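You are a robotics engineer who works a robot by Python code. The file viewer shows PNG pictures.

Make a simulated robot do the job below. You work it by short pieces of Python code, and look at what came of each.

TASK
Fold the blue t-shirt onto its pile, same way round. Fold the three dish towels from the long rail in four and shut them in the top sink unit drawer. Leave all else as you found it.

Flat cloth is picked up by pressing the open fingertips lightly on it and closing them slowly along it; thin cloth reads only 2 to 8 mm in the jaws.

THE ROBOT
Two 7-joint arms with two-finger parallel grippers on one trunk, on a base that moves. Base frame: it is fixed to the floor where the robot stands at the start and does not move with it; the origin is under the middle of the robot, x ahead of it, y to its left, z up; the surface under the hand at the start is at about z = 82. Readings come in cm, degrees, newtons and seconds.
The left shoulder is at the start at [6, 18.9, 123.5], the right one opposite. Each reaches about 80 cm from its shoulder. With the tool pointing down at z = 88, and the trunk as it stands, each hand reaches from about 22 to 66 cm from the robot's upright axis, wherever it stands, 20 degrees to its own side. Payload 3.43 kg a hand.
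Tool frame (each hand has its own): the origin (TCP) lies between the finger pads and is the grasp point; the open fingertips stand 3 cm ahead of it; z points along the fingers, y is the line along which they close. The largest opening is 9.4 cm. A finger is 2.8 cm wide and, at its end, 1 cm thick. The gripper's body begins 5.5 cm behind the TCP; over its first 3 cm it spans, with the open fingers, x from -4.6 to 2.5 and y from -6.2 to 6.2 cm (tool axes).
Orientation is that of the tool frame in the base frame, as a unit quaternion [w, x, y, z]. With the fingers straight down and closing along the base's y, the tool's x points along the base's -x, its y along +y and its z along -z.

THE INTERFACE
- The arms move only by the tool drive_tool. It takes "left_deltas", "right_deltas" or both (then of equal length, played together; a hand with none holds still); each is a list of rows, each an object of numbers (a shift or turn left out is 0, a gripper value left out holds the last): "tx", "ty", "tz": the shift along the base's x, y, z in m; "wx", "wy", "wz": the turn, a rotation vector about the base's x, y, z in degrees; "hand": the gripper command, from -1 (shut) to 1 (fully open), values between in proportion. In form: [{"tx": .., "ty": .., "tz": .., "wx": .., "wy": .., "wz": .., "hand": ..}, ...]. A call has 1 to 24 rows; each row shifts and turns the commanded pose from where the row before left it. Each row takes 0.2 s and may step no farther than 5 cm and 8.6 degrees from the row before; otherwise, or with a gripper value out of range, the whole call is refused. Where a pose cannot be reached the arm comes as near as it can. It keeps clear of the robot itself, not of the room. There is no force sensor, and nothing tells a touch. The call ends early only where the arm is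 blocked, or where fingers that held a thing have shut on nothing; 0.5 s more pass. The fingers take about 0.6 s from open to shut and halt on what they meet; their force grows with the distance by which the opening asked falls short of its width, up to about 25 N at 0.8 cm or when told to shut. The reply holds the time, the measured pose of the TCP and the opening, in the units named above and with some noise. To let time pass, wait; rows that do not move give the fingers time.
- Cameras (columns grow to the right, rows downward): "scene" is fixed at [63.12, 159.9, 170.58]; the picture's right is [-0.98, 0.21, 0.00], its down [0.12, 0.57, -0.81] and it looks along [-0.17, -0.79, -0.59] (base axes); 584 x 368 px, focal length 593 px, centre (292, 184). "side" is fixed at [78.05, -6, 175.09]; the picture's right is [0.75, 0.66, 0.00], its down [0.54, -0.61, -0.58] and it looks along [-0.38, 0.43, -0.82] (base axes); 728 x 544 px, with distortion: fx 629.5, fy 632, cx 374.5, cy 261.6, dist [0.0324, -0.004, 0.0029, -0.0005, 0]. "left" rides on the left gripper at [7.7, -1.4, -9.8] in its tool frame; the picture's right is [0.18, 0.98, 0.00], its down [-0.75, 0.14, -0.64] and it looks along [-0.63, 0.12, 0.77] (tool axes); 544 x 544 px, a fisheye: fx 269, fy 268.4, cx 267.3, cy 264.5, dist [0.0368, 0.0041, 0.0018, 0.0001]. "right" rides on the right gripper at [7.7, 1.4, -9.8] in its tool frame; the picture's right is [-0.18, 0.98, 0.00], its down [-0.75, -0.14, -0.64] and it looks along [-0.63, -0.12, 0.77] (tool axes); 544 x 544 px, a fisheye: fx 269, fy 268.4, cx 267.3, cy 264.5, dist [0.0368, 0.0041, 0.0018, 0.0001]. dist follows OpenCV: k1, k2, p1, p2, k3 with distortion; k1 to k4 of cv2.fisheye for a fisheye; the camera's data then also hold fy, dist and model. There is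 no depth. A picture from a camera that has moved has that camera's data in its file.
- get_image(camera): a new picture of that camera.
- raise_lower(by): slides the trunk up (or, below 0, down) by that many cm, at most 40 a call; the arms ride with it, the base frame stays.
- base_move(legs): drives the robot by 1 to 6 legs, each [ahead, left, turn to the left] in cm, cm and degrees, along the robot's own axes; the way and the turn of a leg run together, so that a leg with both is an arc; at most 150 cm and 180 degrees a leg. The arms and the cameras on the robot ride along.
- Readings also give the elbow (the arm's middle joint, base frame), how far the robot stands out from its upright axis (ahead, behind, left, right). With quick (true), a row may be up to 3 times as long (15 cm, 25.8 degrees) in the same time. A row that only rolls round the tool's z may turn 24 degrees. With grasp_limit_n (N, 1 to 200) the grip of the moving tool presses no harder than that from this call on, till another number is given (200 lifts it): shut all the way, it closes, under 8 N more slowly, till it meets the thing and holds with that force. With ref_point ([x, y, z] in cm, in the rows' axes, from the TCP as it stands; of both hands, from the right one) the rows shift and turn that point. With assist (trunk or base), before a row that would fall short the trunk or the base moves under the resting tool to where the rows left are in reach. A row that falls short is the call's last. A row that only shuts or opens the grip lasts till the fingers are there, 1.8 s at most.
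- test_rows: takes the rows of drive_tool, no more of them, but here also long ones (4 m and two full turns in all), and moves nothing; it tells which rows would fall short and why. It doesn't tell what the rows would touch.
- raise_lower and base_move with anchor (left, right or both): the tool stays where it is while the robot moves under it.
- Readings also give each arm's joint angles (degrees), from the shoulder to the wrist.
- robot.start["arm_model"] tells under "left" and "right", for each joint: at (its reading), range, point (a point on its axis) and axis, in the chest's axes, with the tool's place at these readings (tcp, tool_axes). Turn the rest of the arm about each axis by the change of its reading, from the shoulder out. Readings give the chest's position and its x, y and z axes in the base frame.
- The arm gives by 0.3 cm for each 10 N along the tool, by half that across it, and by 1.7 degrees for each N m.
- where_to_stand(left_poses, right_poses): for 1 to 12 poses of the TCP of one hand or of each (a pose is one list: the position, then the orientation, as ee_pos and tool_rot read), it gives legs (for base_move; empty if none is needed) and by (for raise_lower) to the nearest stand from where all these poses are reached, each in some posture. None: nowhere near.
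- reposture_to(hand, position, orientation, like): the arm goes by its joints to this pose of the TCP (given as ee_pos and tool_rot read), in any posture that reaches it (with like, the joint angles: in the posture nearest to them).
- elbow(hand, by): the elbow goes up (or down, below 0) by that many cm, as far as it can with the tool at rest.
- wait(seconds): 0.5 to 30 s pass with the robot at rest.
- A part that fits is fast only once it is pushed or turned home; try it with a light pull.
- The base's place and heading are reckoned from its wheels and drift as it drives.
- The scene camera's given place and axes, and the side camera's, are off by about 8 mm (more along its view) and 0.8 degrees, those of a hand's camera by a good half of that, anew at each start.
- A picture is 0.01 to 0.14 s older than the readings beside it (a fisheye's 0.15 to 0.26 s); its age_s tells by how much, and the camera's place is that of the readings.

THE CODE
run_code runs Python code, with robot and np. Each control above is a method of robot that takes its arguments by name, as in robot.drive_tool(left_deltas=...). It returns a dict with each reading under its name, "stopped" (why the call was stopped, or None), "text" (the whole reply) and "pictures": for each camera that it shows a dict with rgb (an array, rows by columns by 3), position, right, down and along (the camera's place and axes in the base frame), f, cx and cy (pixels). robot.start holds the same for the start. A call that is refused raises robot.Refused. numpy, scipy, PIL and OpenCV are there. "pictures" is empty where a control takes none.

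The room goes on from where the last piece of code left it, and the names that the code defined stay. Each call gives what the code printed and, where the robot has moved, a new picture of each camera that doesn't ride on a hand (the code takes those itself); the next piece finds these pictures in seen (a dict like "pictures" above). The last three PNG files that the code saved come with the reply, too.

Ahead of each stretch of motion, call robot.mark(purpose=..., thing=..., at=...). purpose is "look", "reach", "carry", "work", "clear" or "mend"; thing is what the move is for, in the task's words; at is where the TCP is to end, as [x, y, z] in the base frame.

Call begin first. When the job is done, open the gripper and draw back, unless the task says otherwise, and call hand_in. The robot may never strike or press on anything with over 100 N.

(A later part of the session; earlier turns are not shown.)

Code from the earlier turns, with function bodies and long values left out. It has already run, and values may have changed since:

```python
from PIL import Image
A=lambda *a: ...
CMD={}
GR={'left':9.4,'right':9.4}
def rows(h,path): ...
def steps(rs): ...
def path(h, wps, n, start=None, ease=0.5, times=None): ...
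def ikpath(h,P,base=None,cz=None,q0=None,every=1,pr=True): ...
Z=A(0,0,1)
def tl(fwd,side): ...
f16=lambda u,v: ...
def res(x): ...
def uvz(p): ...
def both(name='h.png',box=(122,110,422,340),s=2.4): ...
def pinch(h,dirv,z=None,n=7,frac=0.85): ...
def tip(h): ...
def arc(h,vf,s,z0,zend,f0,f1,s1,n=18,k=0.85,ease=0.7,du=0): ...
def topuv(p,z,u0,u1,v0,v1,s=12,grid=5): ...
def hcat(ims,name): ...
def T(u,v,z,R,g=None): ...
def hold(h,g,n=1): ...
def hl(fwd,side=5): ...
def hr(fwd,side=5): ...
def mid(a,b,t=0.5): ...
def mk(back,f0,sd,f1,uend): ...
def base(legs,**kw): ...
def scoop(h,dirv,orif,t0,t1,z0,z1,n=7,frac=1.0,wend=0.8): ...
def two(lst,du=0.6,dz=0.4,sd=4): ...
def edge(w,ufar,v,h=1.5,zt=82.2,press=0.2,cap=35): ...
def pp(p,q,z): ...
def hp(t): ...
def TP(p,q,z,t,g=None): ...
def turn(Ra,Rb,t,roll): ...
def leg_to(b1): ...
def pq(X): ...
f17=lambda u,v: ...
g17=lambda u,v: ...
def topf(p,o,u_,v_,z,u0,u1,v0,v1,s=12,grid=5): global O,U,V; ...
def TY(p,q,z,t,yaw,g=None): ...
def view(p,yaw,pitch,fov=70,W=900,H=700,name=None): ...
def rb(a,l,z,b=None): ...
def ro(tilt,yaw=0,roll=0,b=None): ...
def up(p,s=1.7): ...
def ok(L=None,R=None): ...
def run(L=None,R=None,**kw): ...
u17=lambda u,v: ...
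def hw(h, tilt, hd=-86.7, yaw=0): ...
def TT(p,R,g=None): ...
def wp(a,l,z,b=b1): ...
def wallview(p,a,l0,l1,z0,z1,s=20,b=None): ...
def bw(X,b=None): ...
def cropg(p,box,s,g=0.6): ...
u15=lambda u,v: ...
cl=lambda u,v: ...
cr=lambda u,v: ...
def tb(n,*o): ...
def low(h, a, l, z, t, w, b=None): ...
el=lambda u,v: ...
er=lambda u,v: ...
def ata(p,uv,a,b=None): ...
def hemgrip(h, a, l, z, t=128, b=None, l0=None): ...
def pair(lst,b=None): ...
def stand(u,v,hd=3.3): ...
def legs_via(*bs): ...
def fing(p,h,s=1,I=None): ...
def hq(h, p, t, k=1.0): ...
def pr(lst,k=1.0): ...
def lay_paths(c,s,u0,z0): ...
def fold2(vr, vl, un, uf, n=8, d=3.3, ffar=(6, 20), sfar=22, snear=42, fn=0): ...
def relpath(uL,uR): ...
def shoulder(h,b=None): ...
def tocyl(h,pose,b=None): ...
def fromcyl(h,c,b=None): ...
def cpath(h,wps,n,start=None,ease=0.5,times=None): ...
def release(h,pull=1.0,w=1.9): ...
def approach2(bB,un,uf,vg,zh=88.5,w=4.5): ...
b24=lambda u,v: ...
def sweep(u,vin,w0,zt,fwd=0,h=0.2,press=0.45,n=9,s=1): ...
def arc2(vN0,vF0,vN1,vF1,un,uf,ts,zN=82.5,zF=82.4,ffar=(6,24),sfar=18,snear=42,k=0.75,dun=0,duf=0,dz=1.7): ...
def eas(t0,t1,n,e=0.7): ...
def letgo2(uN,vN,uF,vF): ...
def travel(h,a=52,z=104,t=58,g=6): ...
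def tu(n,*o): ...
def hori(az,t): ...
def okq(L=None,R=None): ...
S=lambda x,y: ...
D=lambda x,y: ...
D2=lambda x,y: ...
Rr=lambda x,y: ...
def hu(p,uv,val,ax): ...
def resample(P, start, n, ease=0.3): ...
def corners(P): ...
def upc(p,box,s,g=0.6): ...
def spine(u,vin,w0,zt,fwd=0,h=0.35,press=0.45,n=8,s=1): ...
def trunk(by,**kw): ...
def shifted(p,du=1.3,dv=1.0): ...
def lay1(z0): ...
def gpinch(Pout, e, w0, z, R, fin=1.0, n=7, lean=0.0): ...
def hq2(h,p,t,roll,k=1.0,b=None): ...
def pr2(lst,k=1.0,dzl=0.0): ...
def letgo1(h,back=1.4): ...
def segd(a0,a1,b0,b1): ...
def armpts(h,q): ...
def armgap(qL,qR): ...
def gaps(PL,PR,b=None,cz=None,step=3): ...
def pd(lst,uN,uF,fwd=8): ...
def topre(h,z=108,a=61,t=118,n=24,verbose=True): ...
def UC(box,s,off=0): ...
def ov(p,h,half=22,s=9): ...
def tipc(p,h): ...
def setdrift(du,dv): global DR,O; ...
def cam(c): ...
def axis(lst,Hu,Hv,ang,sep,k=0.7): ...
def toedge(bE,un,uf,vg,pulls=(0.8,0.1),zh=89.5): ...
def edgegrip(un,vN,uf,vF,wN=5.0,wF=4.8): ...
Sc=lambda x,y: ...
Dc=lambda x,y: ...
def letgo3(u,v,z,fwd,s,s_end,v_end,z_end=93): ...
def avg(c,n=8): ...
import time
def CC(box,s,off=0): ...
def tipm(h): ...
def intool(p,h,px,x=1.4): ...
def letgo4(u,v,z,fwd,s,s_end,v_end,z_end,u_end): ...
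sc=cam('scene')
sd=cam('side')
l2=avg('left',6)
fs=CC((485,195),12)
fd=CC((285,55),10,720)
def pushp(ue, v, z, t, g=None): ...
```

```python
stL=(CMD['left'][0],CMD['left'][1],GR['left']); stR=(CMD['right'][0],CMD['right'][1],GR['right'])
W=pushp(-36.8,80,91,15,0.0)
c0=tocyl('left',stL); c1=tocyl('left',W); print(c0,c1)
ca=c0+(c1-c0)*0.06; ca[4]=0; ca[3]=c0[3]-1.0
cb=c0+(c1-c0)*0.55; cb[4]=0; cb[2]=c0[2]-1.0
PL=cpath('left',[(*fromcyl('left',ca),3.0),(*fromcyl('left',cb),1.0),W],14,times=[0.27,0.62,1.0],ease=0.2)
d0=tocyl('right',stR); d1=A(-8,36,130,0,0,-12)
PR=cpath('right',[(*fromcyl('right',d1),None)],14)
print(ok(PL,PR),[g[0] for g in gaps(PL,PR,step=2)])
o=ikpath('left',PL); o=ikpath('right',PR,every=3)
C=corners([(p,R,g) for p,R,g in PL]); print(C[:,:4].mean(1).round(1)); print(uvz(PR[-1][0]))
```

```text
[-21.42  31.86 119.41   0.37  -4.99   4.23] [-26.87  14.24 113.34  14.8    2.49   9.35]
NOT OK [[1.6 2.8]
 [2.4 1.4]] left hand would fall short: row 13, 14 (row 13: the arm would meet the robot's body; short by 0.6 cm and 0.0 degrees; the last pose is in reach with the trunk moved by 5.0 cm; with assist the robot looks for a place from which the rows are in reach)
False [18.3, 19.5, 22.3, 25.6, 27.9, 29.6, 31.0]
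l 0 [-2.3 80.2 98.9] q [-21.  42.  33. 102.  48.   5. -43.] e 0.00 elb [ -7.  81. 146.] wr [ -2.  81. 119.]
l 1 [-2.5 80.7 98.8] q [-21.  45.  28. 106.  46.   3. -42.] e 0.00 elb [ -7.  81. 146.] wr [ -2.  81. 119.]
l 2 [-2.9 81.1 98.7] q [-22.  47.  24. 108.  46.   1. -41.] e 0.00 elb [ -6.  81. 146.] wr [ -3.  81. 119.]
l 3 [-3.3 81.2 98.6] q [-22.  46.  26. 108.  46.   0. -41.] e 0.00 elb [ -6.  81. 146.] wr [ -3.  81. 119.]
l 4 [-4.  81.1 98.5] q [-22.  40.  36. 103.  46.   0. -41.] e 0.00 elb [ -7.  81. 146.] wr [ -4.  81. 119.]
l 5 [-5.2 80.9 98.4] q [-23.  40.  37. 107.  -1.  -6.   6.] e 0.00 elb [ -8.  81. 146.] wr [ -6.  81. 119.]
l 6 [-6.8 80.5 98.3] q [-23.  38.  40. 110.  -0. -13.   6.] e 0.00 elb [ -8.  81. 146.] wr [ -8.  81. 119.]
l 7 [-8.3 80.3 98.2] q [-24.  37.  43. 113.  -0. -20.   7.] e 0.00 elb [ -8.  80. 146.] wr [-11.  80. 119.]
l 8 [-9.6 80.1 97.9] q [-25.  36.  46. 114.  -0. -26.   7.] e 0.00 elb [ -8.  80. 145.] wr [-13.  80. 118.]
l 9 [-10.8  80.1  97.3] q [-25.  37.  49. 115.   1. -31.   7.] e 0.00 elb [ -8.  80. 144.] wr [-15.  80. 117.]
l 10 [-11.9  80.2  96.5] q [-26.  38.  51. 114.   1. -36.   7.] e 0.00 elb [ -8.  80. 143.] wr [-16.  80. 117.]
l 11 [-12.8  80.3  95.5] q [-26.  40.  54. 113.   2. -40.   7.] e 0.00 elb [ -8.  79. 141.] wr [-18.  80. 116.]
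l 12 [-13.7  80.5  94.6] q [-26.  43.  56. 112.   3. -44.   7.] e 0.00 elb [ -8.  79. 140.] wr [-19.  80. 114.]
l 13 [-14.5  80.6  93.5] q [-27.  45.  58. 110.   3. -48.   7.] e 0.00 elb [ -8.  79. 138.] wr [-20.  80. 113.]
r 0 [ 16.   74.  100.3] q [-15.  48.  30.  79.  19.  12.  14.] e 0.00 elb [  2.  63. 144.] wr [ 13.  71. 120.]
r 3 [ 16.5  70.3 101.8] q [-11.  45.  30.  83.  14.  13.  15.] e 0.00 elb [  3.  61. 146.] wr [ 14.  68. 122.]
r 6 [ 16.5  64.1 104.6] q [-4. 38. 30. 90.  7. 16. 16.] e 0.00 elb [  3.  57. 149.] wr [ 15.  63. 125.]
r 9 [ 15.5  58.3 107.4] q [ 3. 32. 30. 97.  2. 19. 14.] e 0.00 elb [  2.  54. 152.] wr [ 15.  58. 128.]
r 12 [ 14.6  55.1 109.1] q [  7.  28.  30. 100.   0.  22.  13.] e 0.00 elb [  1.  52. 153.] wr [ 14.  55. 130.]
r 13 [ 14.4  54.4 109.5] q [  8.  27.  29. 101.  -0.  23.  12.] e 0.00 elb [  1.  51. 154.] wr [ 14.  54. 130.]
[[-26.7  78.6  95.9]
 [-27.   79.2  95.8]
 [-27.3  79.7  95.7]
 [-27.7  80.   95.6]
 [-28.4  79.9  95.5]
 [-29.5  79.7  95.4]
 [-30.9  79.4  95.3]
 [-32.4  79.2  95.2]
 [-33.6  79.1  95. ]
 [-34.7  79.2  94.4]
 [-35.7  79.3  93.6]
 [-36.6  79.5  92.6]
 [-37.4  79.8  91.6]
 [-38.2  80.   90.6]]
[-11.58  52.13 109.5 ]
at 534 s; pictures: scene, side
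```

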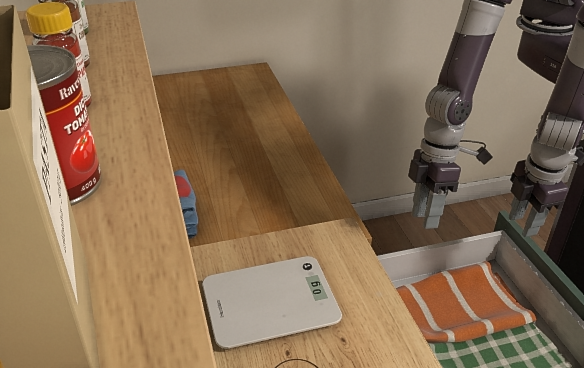

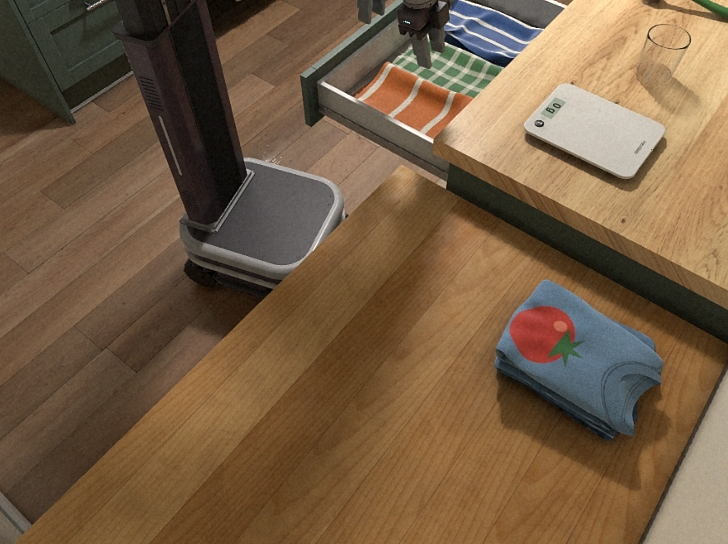

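```python
W=pushp(-36.3,80,91,5,0.0)
c1=tocyl('left',W); print(c1)
ca=c0+(c1-c0)*0.02; ca[4]=0; ca[3]=-4.5
cb=c0+(c1-c0)*0.55; cb[4]=0; cb[2]=c0[2]-1.0; cb[3]=-1
PL=cpath('left',[(*fromcyl('left',ca),3.0),(*fromcyl('left',cb),1.0),W],12,times=[0.25,0.62,1.0],ease=0.2)
PR=cpath('right',[(*fromcyl('right',d1),None)],12)
print(ok(PL,PR),[g[0] for g in gaps(PL,PR,step=2)])
o=ikpath('left',PL)
C=corners([(p,R,g) for p,R,g in PL]); print(C[:,:4].mean(1).round(1))
# the push, tested as if the trunk were 11 lower
PP=[pushp(u,80,91,t) for u,t in zip(np.linspace(-36.3,6.5,12),np.linspace(5,60,12))][1:]
print(robot.test_rows(left_deltas=rows('left',PL+PP))['text'])
```

```text
[-24.55  18.68 114.29   4.96   0.64   7.33]
True [18.2, 19.4, 22.4, 25.9, 27.9, 29.2]
l 0 [-2.7 80.3 98.9] q [-21.  46.  26. 106.  44.   5. -39.] e 0.00 elb [ -6.  81. 146.] wr [ -2.  81. 119.]
l 1 [-3.4 80.9 98.9] q [-21.  56.   8. 117.  33.   3. -29.] e 0.00 elb [ -5.  81. 146.] wr [ -2.  81. 119.]
l 2 [-3.9 81.4 98.9] q [-21.  59.   3. 121.   5.   2.  -0.] e 0.00 elb [ -5.  81. 146.] wr [ -2.  81. 119.]
l 3 [-4.3 81.4 98.8] q [-22.  59.   3. 122.   3.   1.   2.] e 0.00 elb [ -5.  81. 146.] wr [ -3.  81. 119.]
l 4 [-5.7 81.2 98.6] q [-22.  58.   4. 124.  -1.  -3.   6.] e 0.00 elb [ -5.  81. 146.] wr [ -4.  81. 119.]
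l 5 [-7.7 81.  98.4] q [-22.  58.   6. 128.  -0.  -9.   6.] e 0.00 elb [ -5.  81. 146.] wr [ -7.  81. 119.]
l 6 [-9.5 80.8 98. ] q [-23.  58.   9. 130.  -0. -15.   6.] e 0.00 elb [ -5.  81. 145.] wr [ -9.  81. 118.]
l 7 [-10.7  80.7  97.5] q [-23.  58.  11. 132.  -0. -20.   6.] e 0.00 elb [ -4.  80. 145.] wr [-11.  81. 118.]
l 8 [-11.6  80.7  96.7] q [-24.  60.  12. 132.   0. -25.   6.] e 0.00 elb [ -4.  80. 143.] wr [-12.  81. 117.]
l 9 [-12.4  80.7  95.8] q [-24.  61.  14. 132.   0. -30.   6.] e 0.00 elb [ -4.  80. 142.] wr [-13.  81. 116.]
l 10 [-13.   80.7  94.8] q [-24.  63.  16. 131.   1. -34.   6.] e 0.00 elb [ -4.  80. 140.] wr [-14.  81. 115.]
l 11 [-13.6  80.7  93.9] q [-24.  66.  17. 131.   1. -38.   7.] e 0.00 elb [ -3.  80. 139.] wr [-15.  81. 114.]
[[-27.3  78.8  95.9]
 [-28.   79.6  95.9]
 [-28.5  80.1  95.9]
 [-28.9  80.1  95.8]
 [-30.3  80.1  95.6]
 [-32.2  80.   95.4]
 [-33.9  79.9  95. ]
 [-35.1  79.9  94.5]
 [-36.   79.9  93.7]
 [-36.7  79.9  92.8]
 [-37.2  80.   91.8]
 [-37.7  80.   90.9]]
every row is in reach
at 534 s; pictures: scene, side
```

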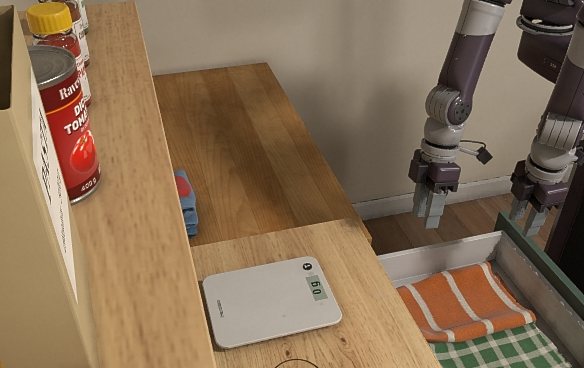

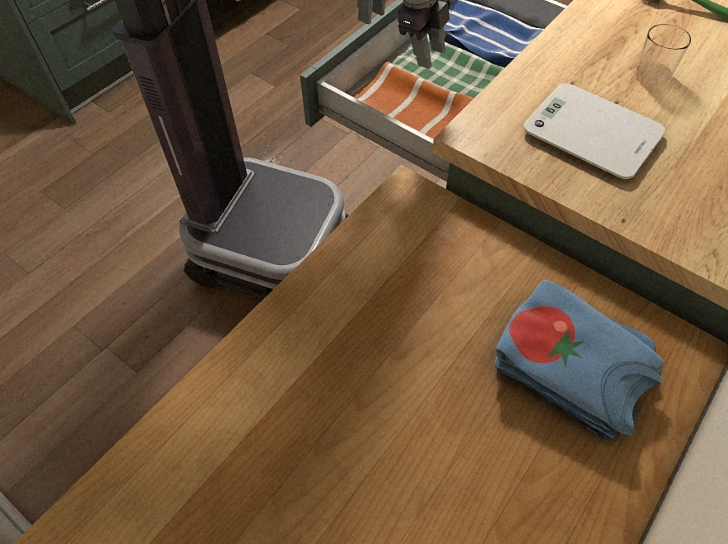

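```python
robot.mark(purpose='reach',thing='top sink unit drawer',at=[float(x) for x in PL[-1][0]-11*Z])
run(PL,PR)
l3=cam('left'); sc=cam('scene'); sd=cam('side')
print(uvz(tipm('left')),uvz(tipm('right')))
hcat([up(l3,1.5),topuv(l3,86.6,-46,-16,65,100,22)],'a.png')
```

```text
left [-13.66  80.59  93.93] err [-0.1  -0.1   0.06] 0.1° z [ 0.09  0.01 -1.  ] y [-0.06  1.    0.  ] w 0.0 q [-26.0, 55.6, 32.7, 121.8, 1.5, -35.1, 7.6]
right [ 14.3   54.21 109.48] err [-0.07 -0.18 -0.02] 0.5° z [ 0.01  0.   -1.  ] y [-0.01  1.    0.  ] w 3.64 q [8.6, 26.2, 29.9, 101.6, -0.1, 21.8, 11.4]
base [-32.81, 62.22, 20.5] chest z 133.54 t 537.0 stopped None
[-37.8   79.91  90.94] [-11.64  51.97 106.48]
at 537 s; pictures: scene, side, a.png
```

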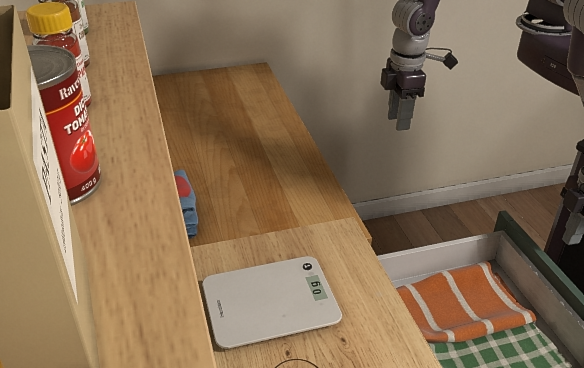

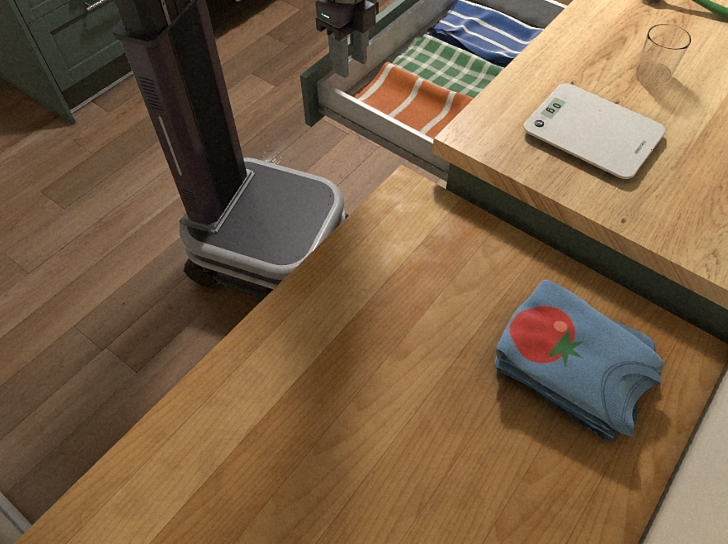

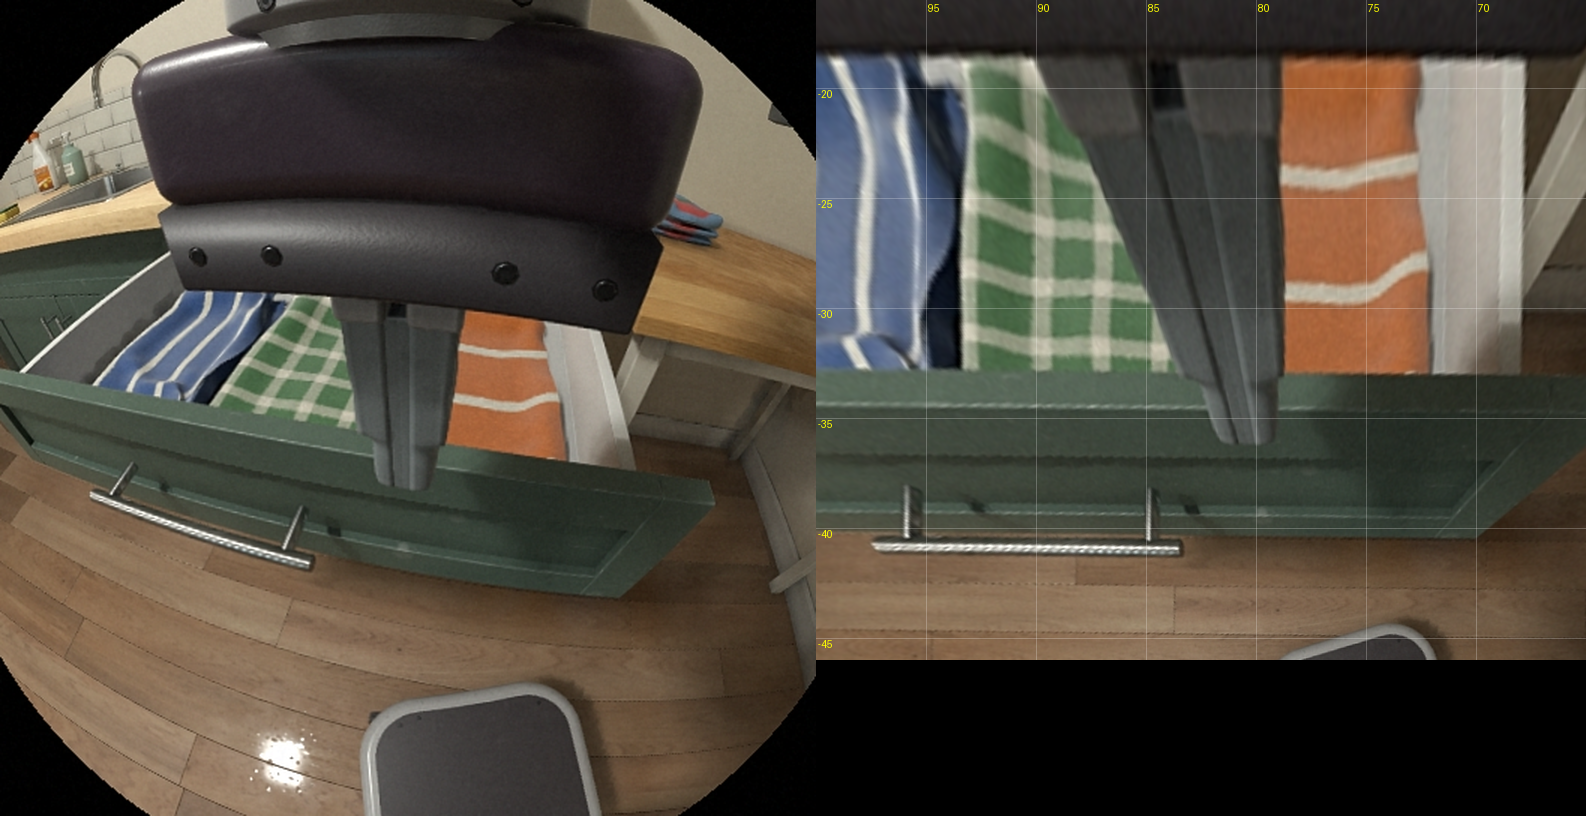

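```python
trunk(-11)
WP=[pushp(u,80,z,t) for u,z,t in ((-33,80,10),(-22,80,27),(-10,78.8,44),(2.0,77.7,60))]
PL=path('left',WP,24,ease=0.75)
print(ok(PL), np.round(steps(rows('left',PL)),1))
C=corners([(p,R,0) for p,R,g in PL]); print(C[-1].round(1))
print(robot.test_rows(left_deltas=rows('left',PL[::2]+[PL[-1],pushp(7,80,77.6,62)]))['text'])
o=ikpath('left',PL,every=4)
```

```text
left [-13.62  80.6   82.98] err [0. 0. 0.] 0.0° z [ 0.09  0.01 -1.  ] y [-0.06  1.    0.  ] w 0.0 q [-26.0, 55.4, 33.2, 121.2, 1.6, -34.9, 7.5]
right [14.3  54.25 98.56] err [0. 0. 0.] 0.0° z [ 0.01  0.   -1.  ] y [-0.01  1.    0.  ] w 3.64 q [8.5, 26.2, 30.1, 101.2, -0.1, 21.9, 11.5]
base [-32.81, 62.22, 20.5] chest z 122.69 t 538.9 stopped None
True [2.7 4.1]
[[  2.   79.   77.7]
 [  2.   81.   77.7]
 [  0.6  79.   75.3]
 [  0.6  81.   75.3]
 [ -3.8  73.8  84.7]
 [ -6.4  73.8  86.2]
 [ -3.8  86.2  84.7]
 [ -6.4  86.2  86.2]
 [ -7.3  73.8  78.6]
 [ -9.9  73.8  80.1]
 [ -7.3  86.2  78.6]
 [ -9.9  86.2  80.1]
 [-13.2  77.   73.9]
 [-13.2  83.   73.9]]
every row is in reach
l 0 [-13.2  80.6  82.9] q [-25.  56.  33. 121.   1. -35.   6.] e 0.00 elb [ -5.  80. 129.] wr [-15.  80. 103.]
l 4 [-10.2  80.9  82.7] q [-24.  56.  32. 118.   2. -37.   5.] e 0.00 elb [ -5.  80. 129.] wr [-14.  81. 103.]
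l 8 [-2.9 81.3 82.2] q [-23.  59.  31. 111.   3. -43.   3.] e 0.00 elb [ -5.  81. 128.] wr [-11.  81. 101.]
l 12 [ 7.4 81.9 80.7] q [-22.  68.  27.  96.   4. -49.   1.] e 0.00 elb [ -4.  81. 124.] wr [-5. 81. 97.]
l 16 [16.6 82.4 79.1] q [-21.  81.  21.  78.   4. -50.  -0.] e 0.00 elb [ -3.  82. 119.] wr [ 1. 82. 92.]
l 20 [21.6 82.7 78.2] q [-21.  90.  15.  65.   4. -48.  -1.] e 0.00 elb [ -4.  82. 115.] wr [ 4. 82. 89.]
l 23 [23.  82.8 78. ] q [-21.  93.  13.  61.   4. -48.  -1.] e 0.00 elb [ -4.  82. 114.] wr [ 5. 82. 88.]
at 539 s; pictures: scene, side
```

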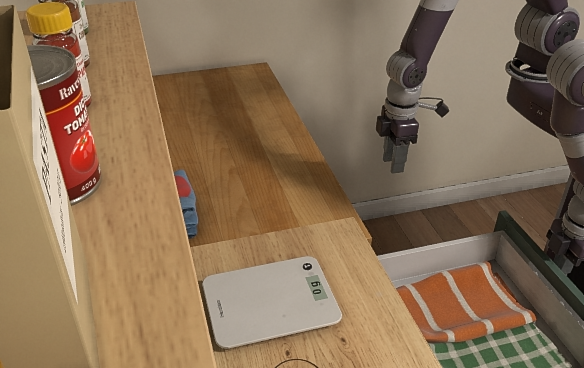

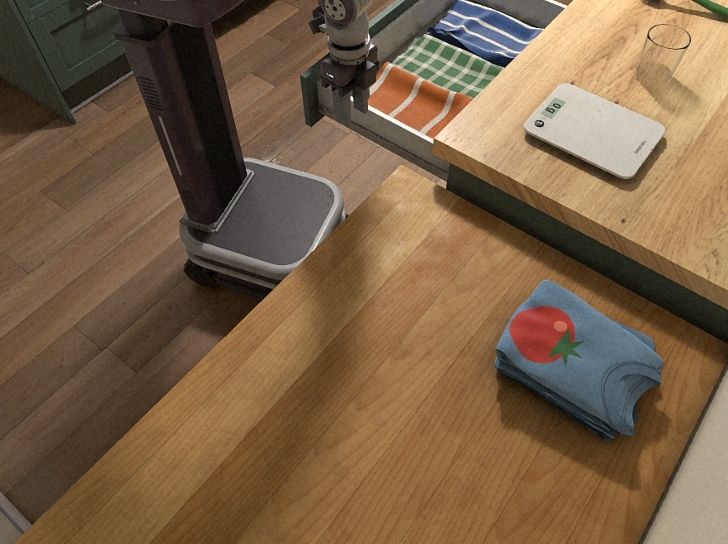

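```python
robot.mark(purpose='work',thing='top sink unit drawer',at=[float(x) for x in PL[-1][0]])
run(PL)
l3=cam('left'); r3=cam('right'); sc=cam('scene'); sd=cam('side')
print(uvz(tipm('left')))
hcat([up(l3,1.5),up(r3,1.5)],'a.png')
hcat([cropg(sd,(400,100,500,210),8,0.7)],'b.png')
```

```text
left [22.93 82.78 77.96] err [-0.11 -0.02 -0.03] 0.3° z [ 0.86  0.05 -0.5 ] y [-0.05  1.   -0.  ] w 0.0 q [-21.0, 91.7, 16.4, 59.2, 4.4, -47.3, -1.0]
right [14.31 54.25 98.51] err [ 0.01  0.   -0.05] 0.0° z [ 0.01  0.   -1.  ] y [-0.01  1.    0.  ] w 3.64 q [8.5, 26.3, 30.2, 101.2, -0.1, 21.8, 11.5]
base [-32.81, 62.22, 20.5] chest z 122.69 t 544.0 stopped None
[ 1.19 79.98 76.45]
at 544 s; pictures: scene, side, a.png, b.png
```

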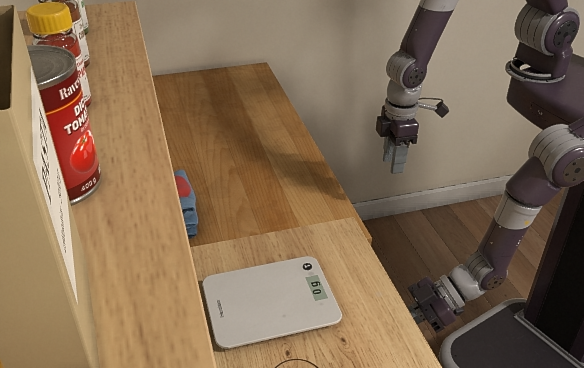

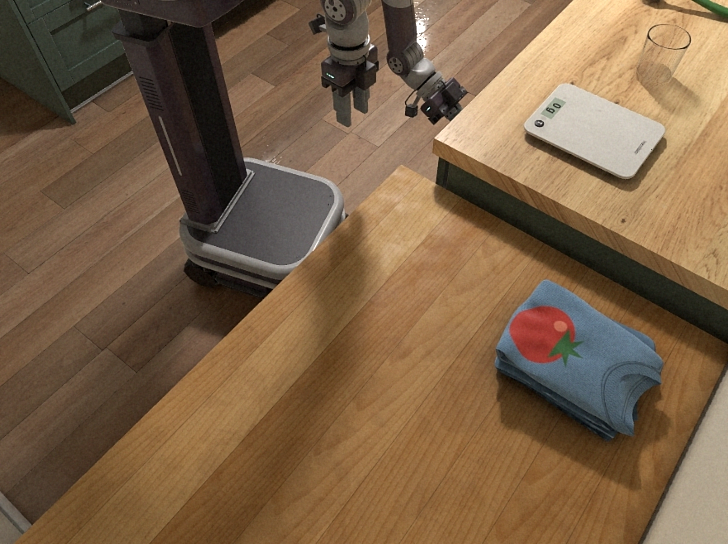

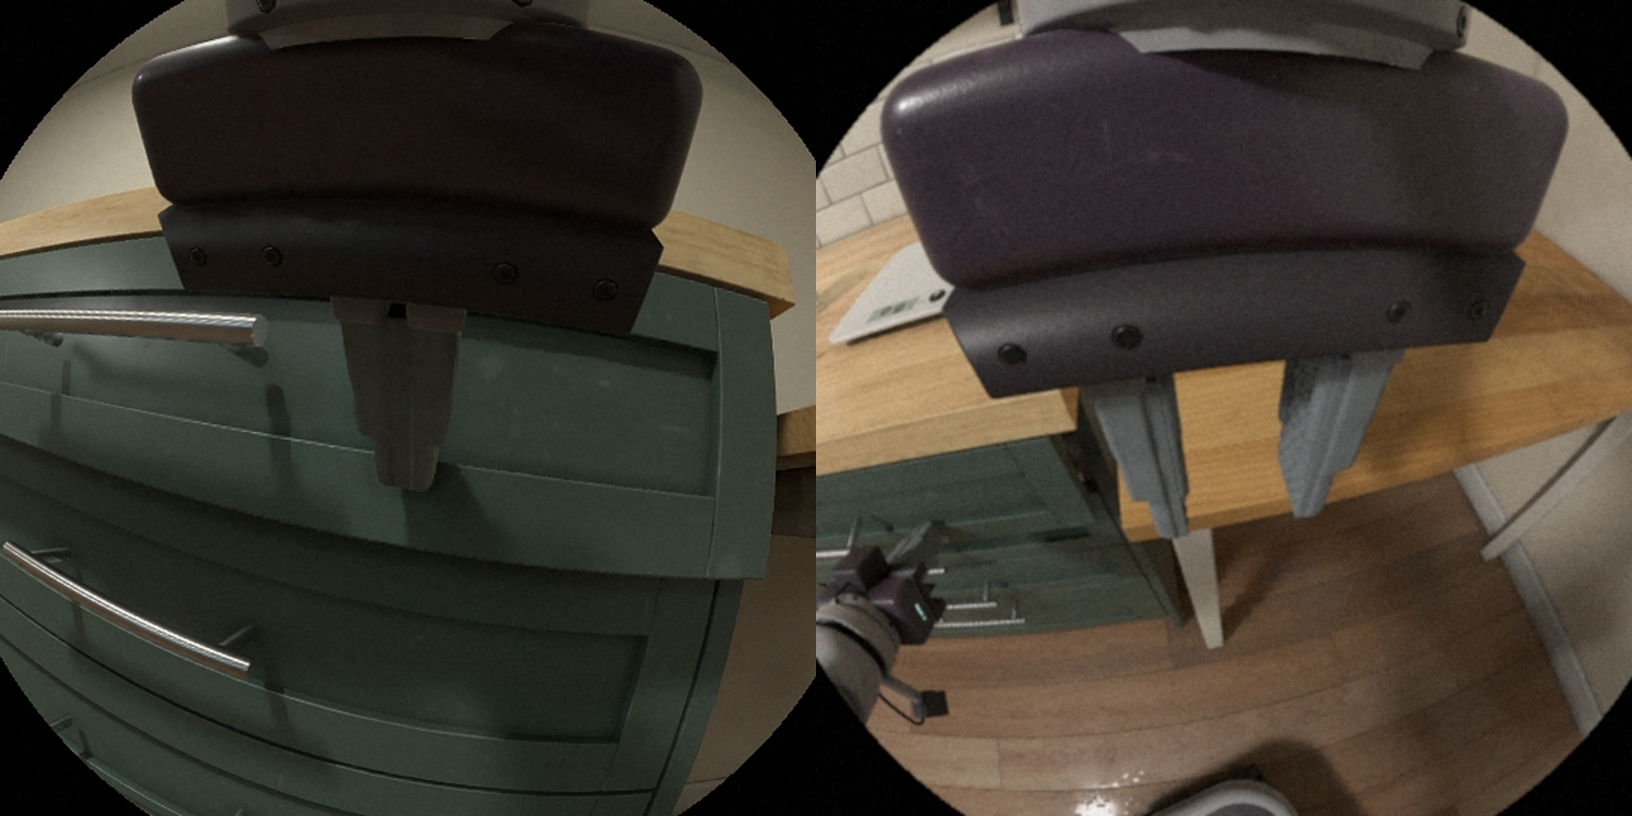

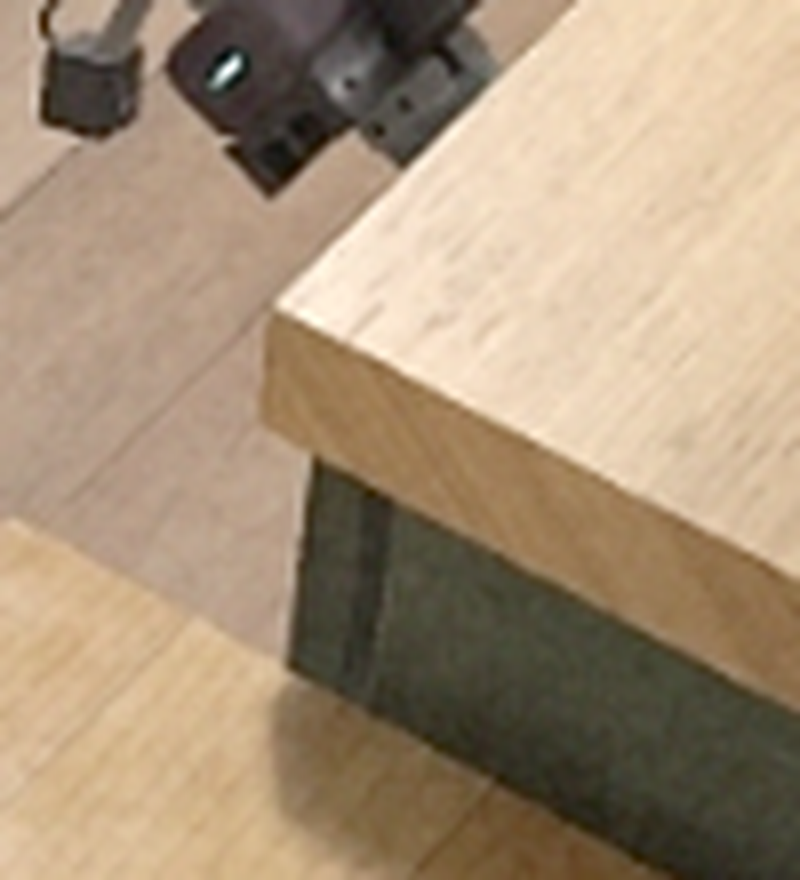

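```python
l3=avg('left',6)
bx=(380,170,544,544)
hcat([upc(l3,bx,3,0.5),upc(l3,(400,340,530,440),7,0.5)],'a.png')
fd=CC((400,100),8)
for n,p in (('front',(300,560)),('back of front',(357,560)),('carcass',(383,570))): print(n,hu(sd,fd(*p),63.1,1),hu(sd,fd(*p),61.5,1))
```

```text
front [ 1.9 63.1 80.3] [ 2.8 61.5 82.2]
back of front [ 3.6 63.1 81.3] [ 4.4 61.5 83.2]
carcass [ 4.3 63.1 81.4] [ 5.2 61.5 83.3]
at 544 s; pictures: a.png
```

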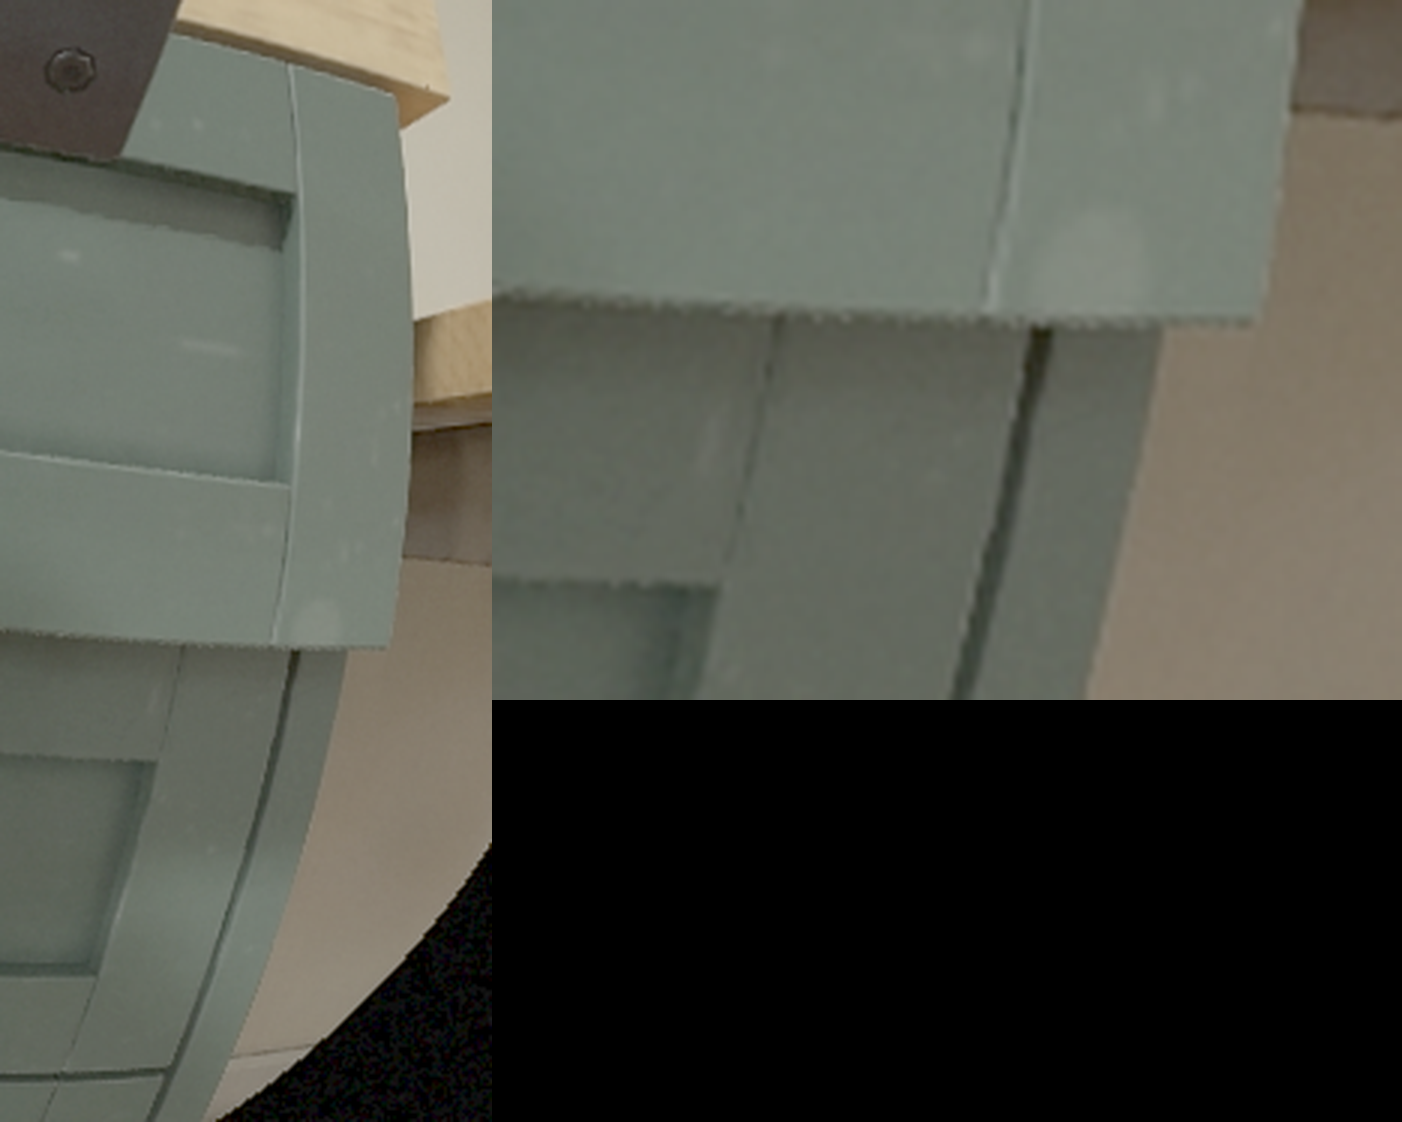

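```python
f=UC((400,340),7,492)
for uf_ in (1.2,1.5,1.9):
    s1=hu(l3,f(992,305),uf_,0); e1=hu(l3,f(1258,322),uf_,0)
    print(uf_,s1,e1,'second: seam',hu(l3,f(778,320),s1[1],1),'edge',hu(l3,f(1030,335),e1[1],1))
```

```text
1.2 [ 1.2 67.1 73.2] [ 1.2 63.8 73.1] second: seam [ 4.9 67.1 72.4] edge [ 4.8 63.8 72.4]
1.5 [ 1.5 66.9 73.2] [ 1.5 63.5 73.1] second: seam [ 5.3 66.9 72.3] edge [ 5.2 63.5 72.3]
1.9 [ 1.9 66.6 73.1] [ 1.9 63.1 73. ] second: seam [ 5.8 66.6 72.2] edge [ 5.7 63.1 72.2]
at 544 s; pictures: none, as the robot has not moved
```

```python
PL=path('left',[pushp(6.3,80,77.7,62)],9,ease=0.6)
robot.mark(purpose='work',thing='top sink unit drawer',at=[float(x) for x in PL[-1][0]])
run(PL)
l3=avg('left',6); sd=cam('side')
print(uvz(tipm('left')))
hcat([up(l3,1.5),upc(l3,(380,170,544,544),3,0.5)],'a.png')
hcat([cropg(sd,(400,100,500,210),8,0.7)],'b.png')
```

```text
left [26.62 83.   77.76] err [-0.7  -0.05 -0.11] 0.6° z [ 0.88  0.05 -0.48] y [-0.05  1.   -0.  ] w 0.0 q [-20.6, 99.7, 10.2, 48.2, 4.3, -39.6, -1.6]
right [14.19 54.24 98.58] err [-0.11 -0.01  0.02] 0.0° z [ 0.01  0.   -1.  ] y [-0.01  1.    0.  ] w 3.64 q [8.5, 26.4, 30.1, 101.1, -0.1, 21.9, 11.6]
base [-32.82, 62.22, 20.5] chest z 122.7 t 546.1 stopped None
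[ 4.93 79.98 76.33]
at 546 s; pictures: scene, side, a.png, b.png
```

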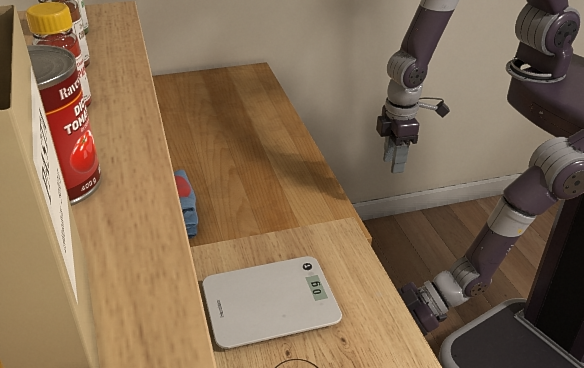

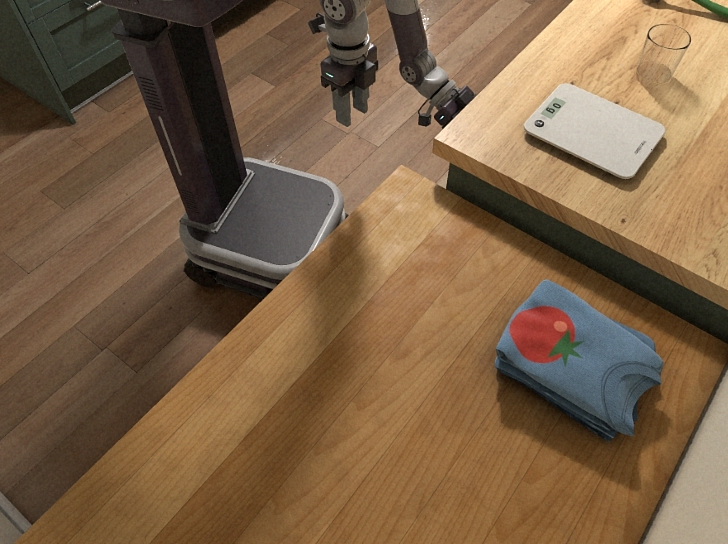

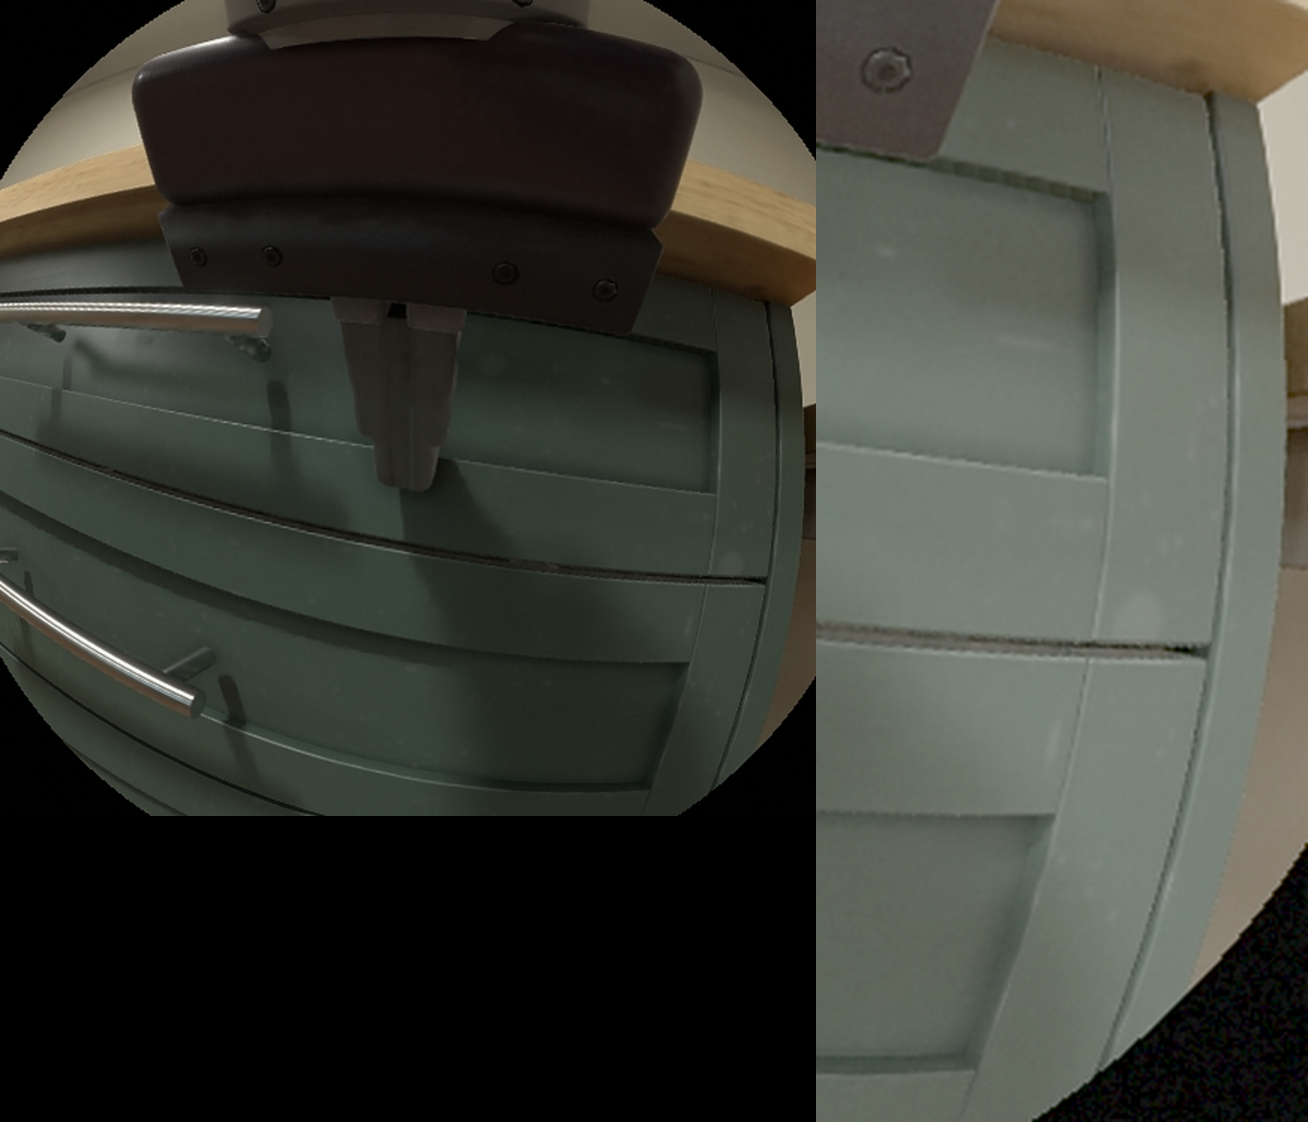

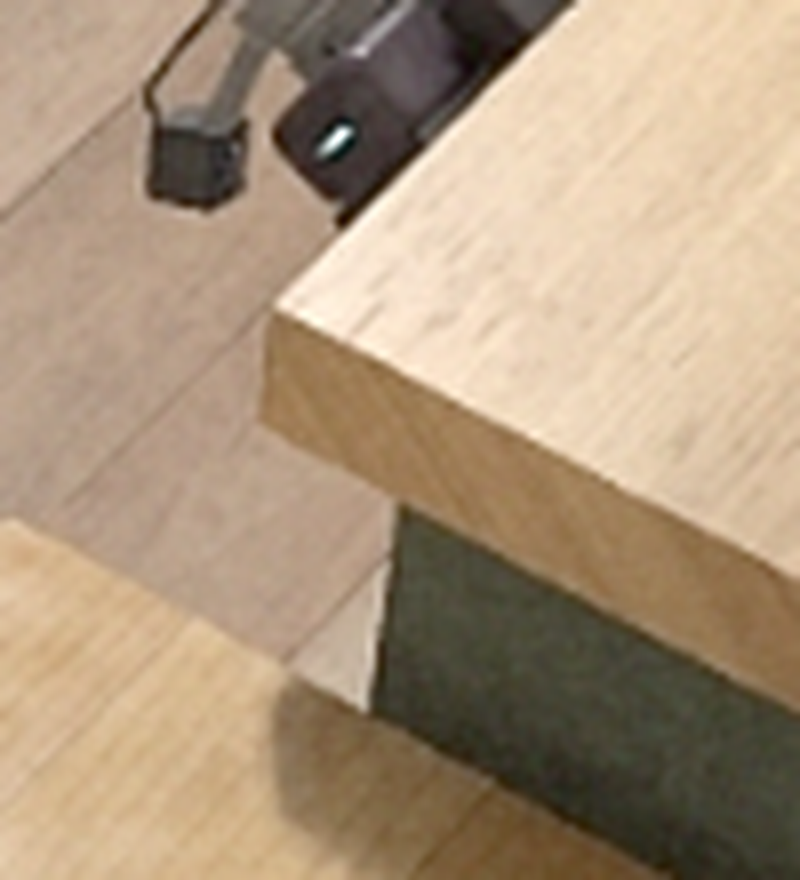

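```python
PL=path('left',[pushp(-2,80,79,58,0.0),pushp(-17,80,87,45,9.4)],11,ease=0.5)
PR=[(CMD['right'][0],CMD['right'][1],g) for g in np.r_[np.linspace(3.7,9.4,8),9.4,9.4,9.4]]
print(ok(PL,PR),[g[0] for g in gaps(PL,PR)])
robot.mark(purpose='clear',thing='top sink unit drawer',at=[float(x) for x in PL[-1][0]])
run(PL,PR)
time.sleep(2)
l3=avg('left',4); r3=avg('right',4); sc=cam('scene'); sd=cam('side')
hcat([upc(l3,(0,0,544,544),1.5,0.7),upc(r3,(0,0,544,544),1.5,0.7)],'a.png')
s0=robot.start['pictures']
hcat([Image.fromarray(s0['side']['rgb']),Image.fromarray(sd['rgb'])],'b.png')
hcat([Image.fromarray(s0['scene']['rgb']),Image.fromarray(sc['rgb'])],'c.png')
```

```text
True [29.9, 30.4, 31.5, 31.3]
left [ 4.26 81.7  88.07] err [ 0.01 -0.02 -0.06] 0.3° z [ 0.71  0.04 -0.71] y [-0.05  1.   -0.  ] w 9.38 q [-23.6, 54.1, 33.3, 110.8, 4.8, -63.1, 2.4]
right [14.34 54.23 98.55] err [ 0.04 -0.02 -0.01] 0.6° z [-0.  0. -1.] y [-0.01  1.    0.  ] w 9.35 q [8.6, 25.9, 31.6, 99.8, 0.2, 22.7, 11.1]
base [-32.81, 62.22, 20.5] chest z 122.84 t 548.7 stopped None
at 549 s; pictures: scene, side, a.png, b.png, c.png
```

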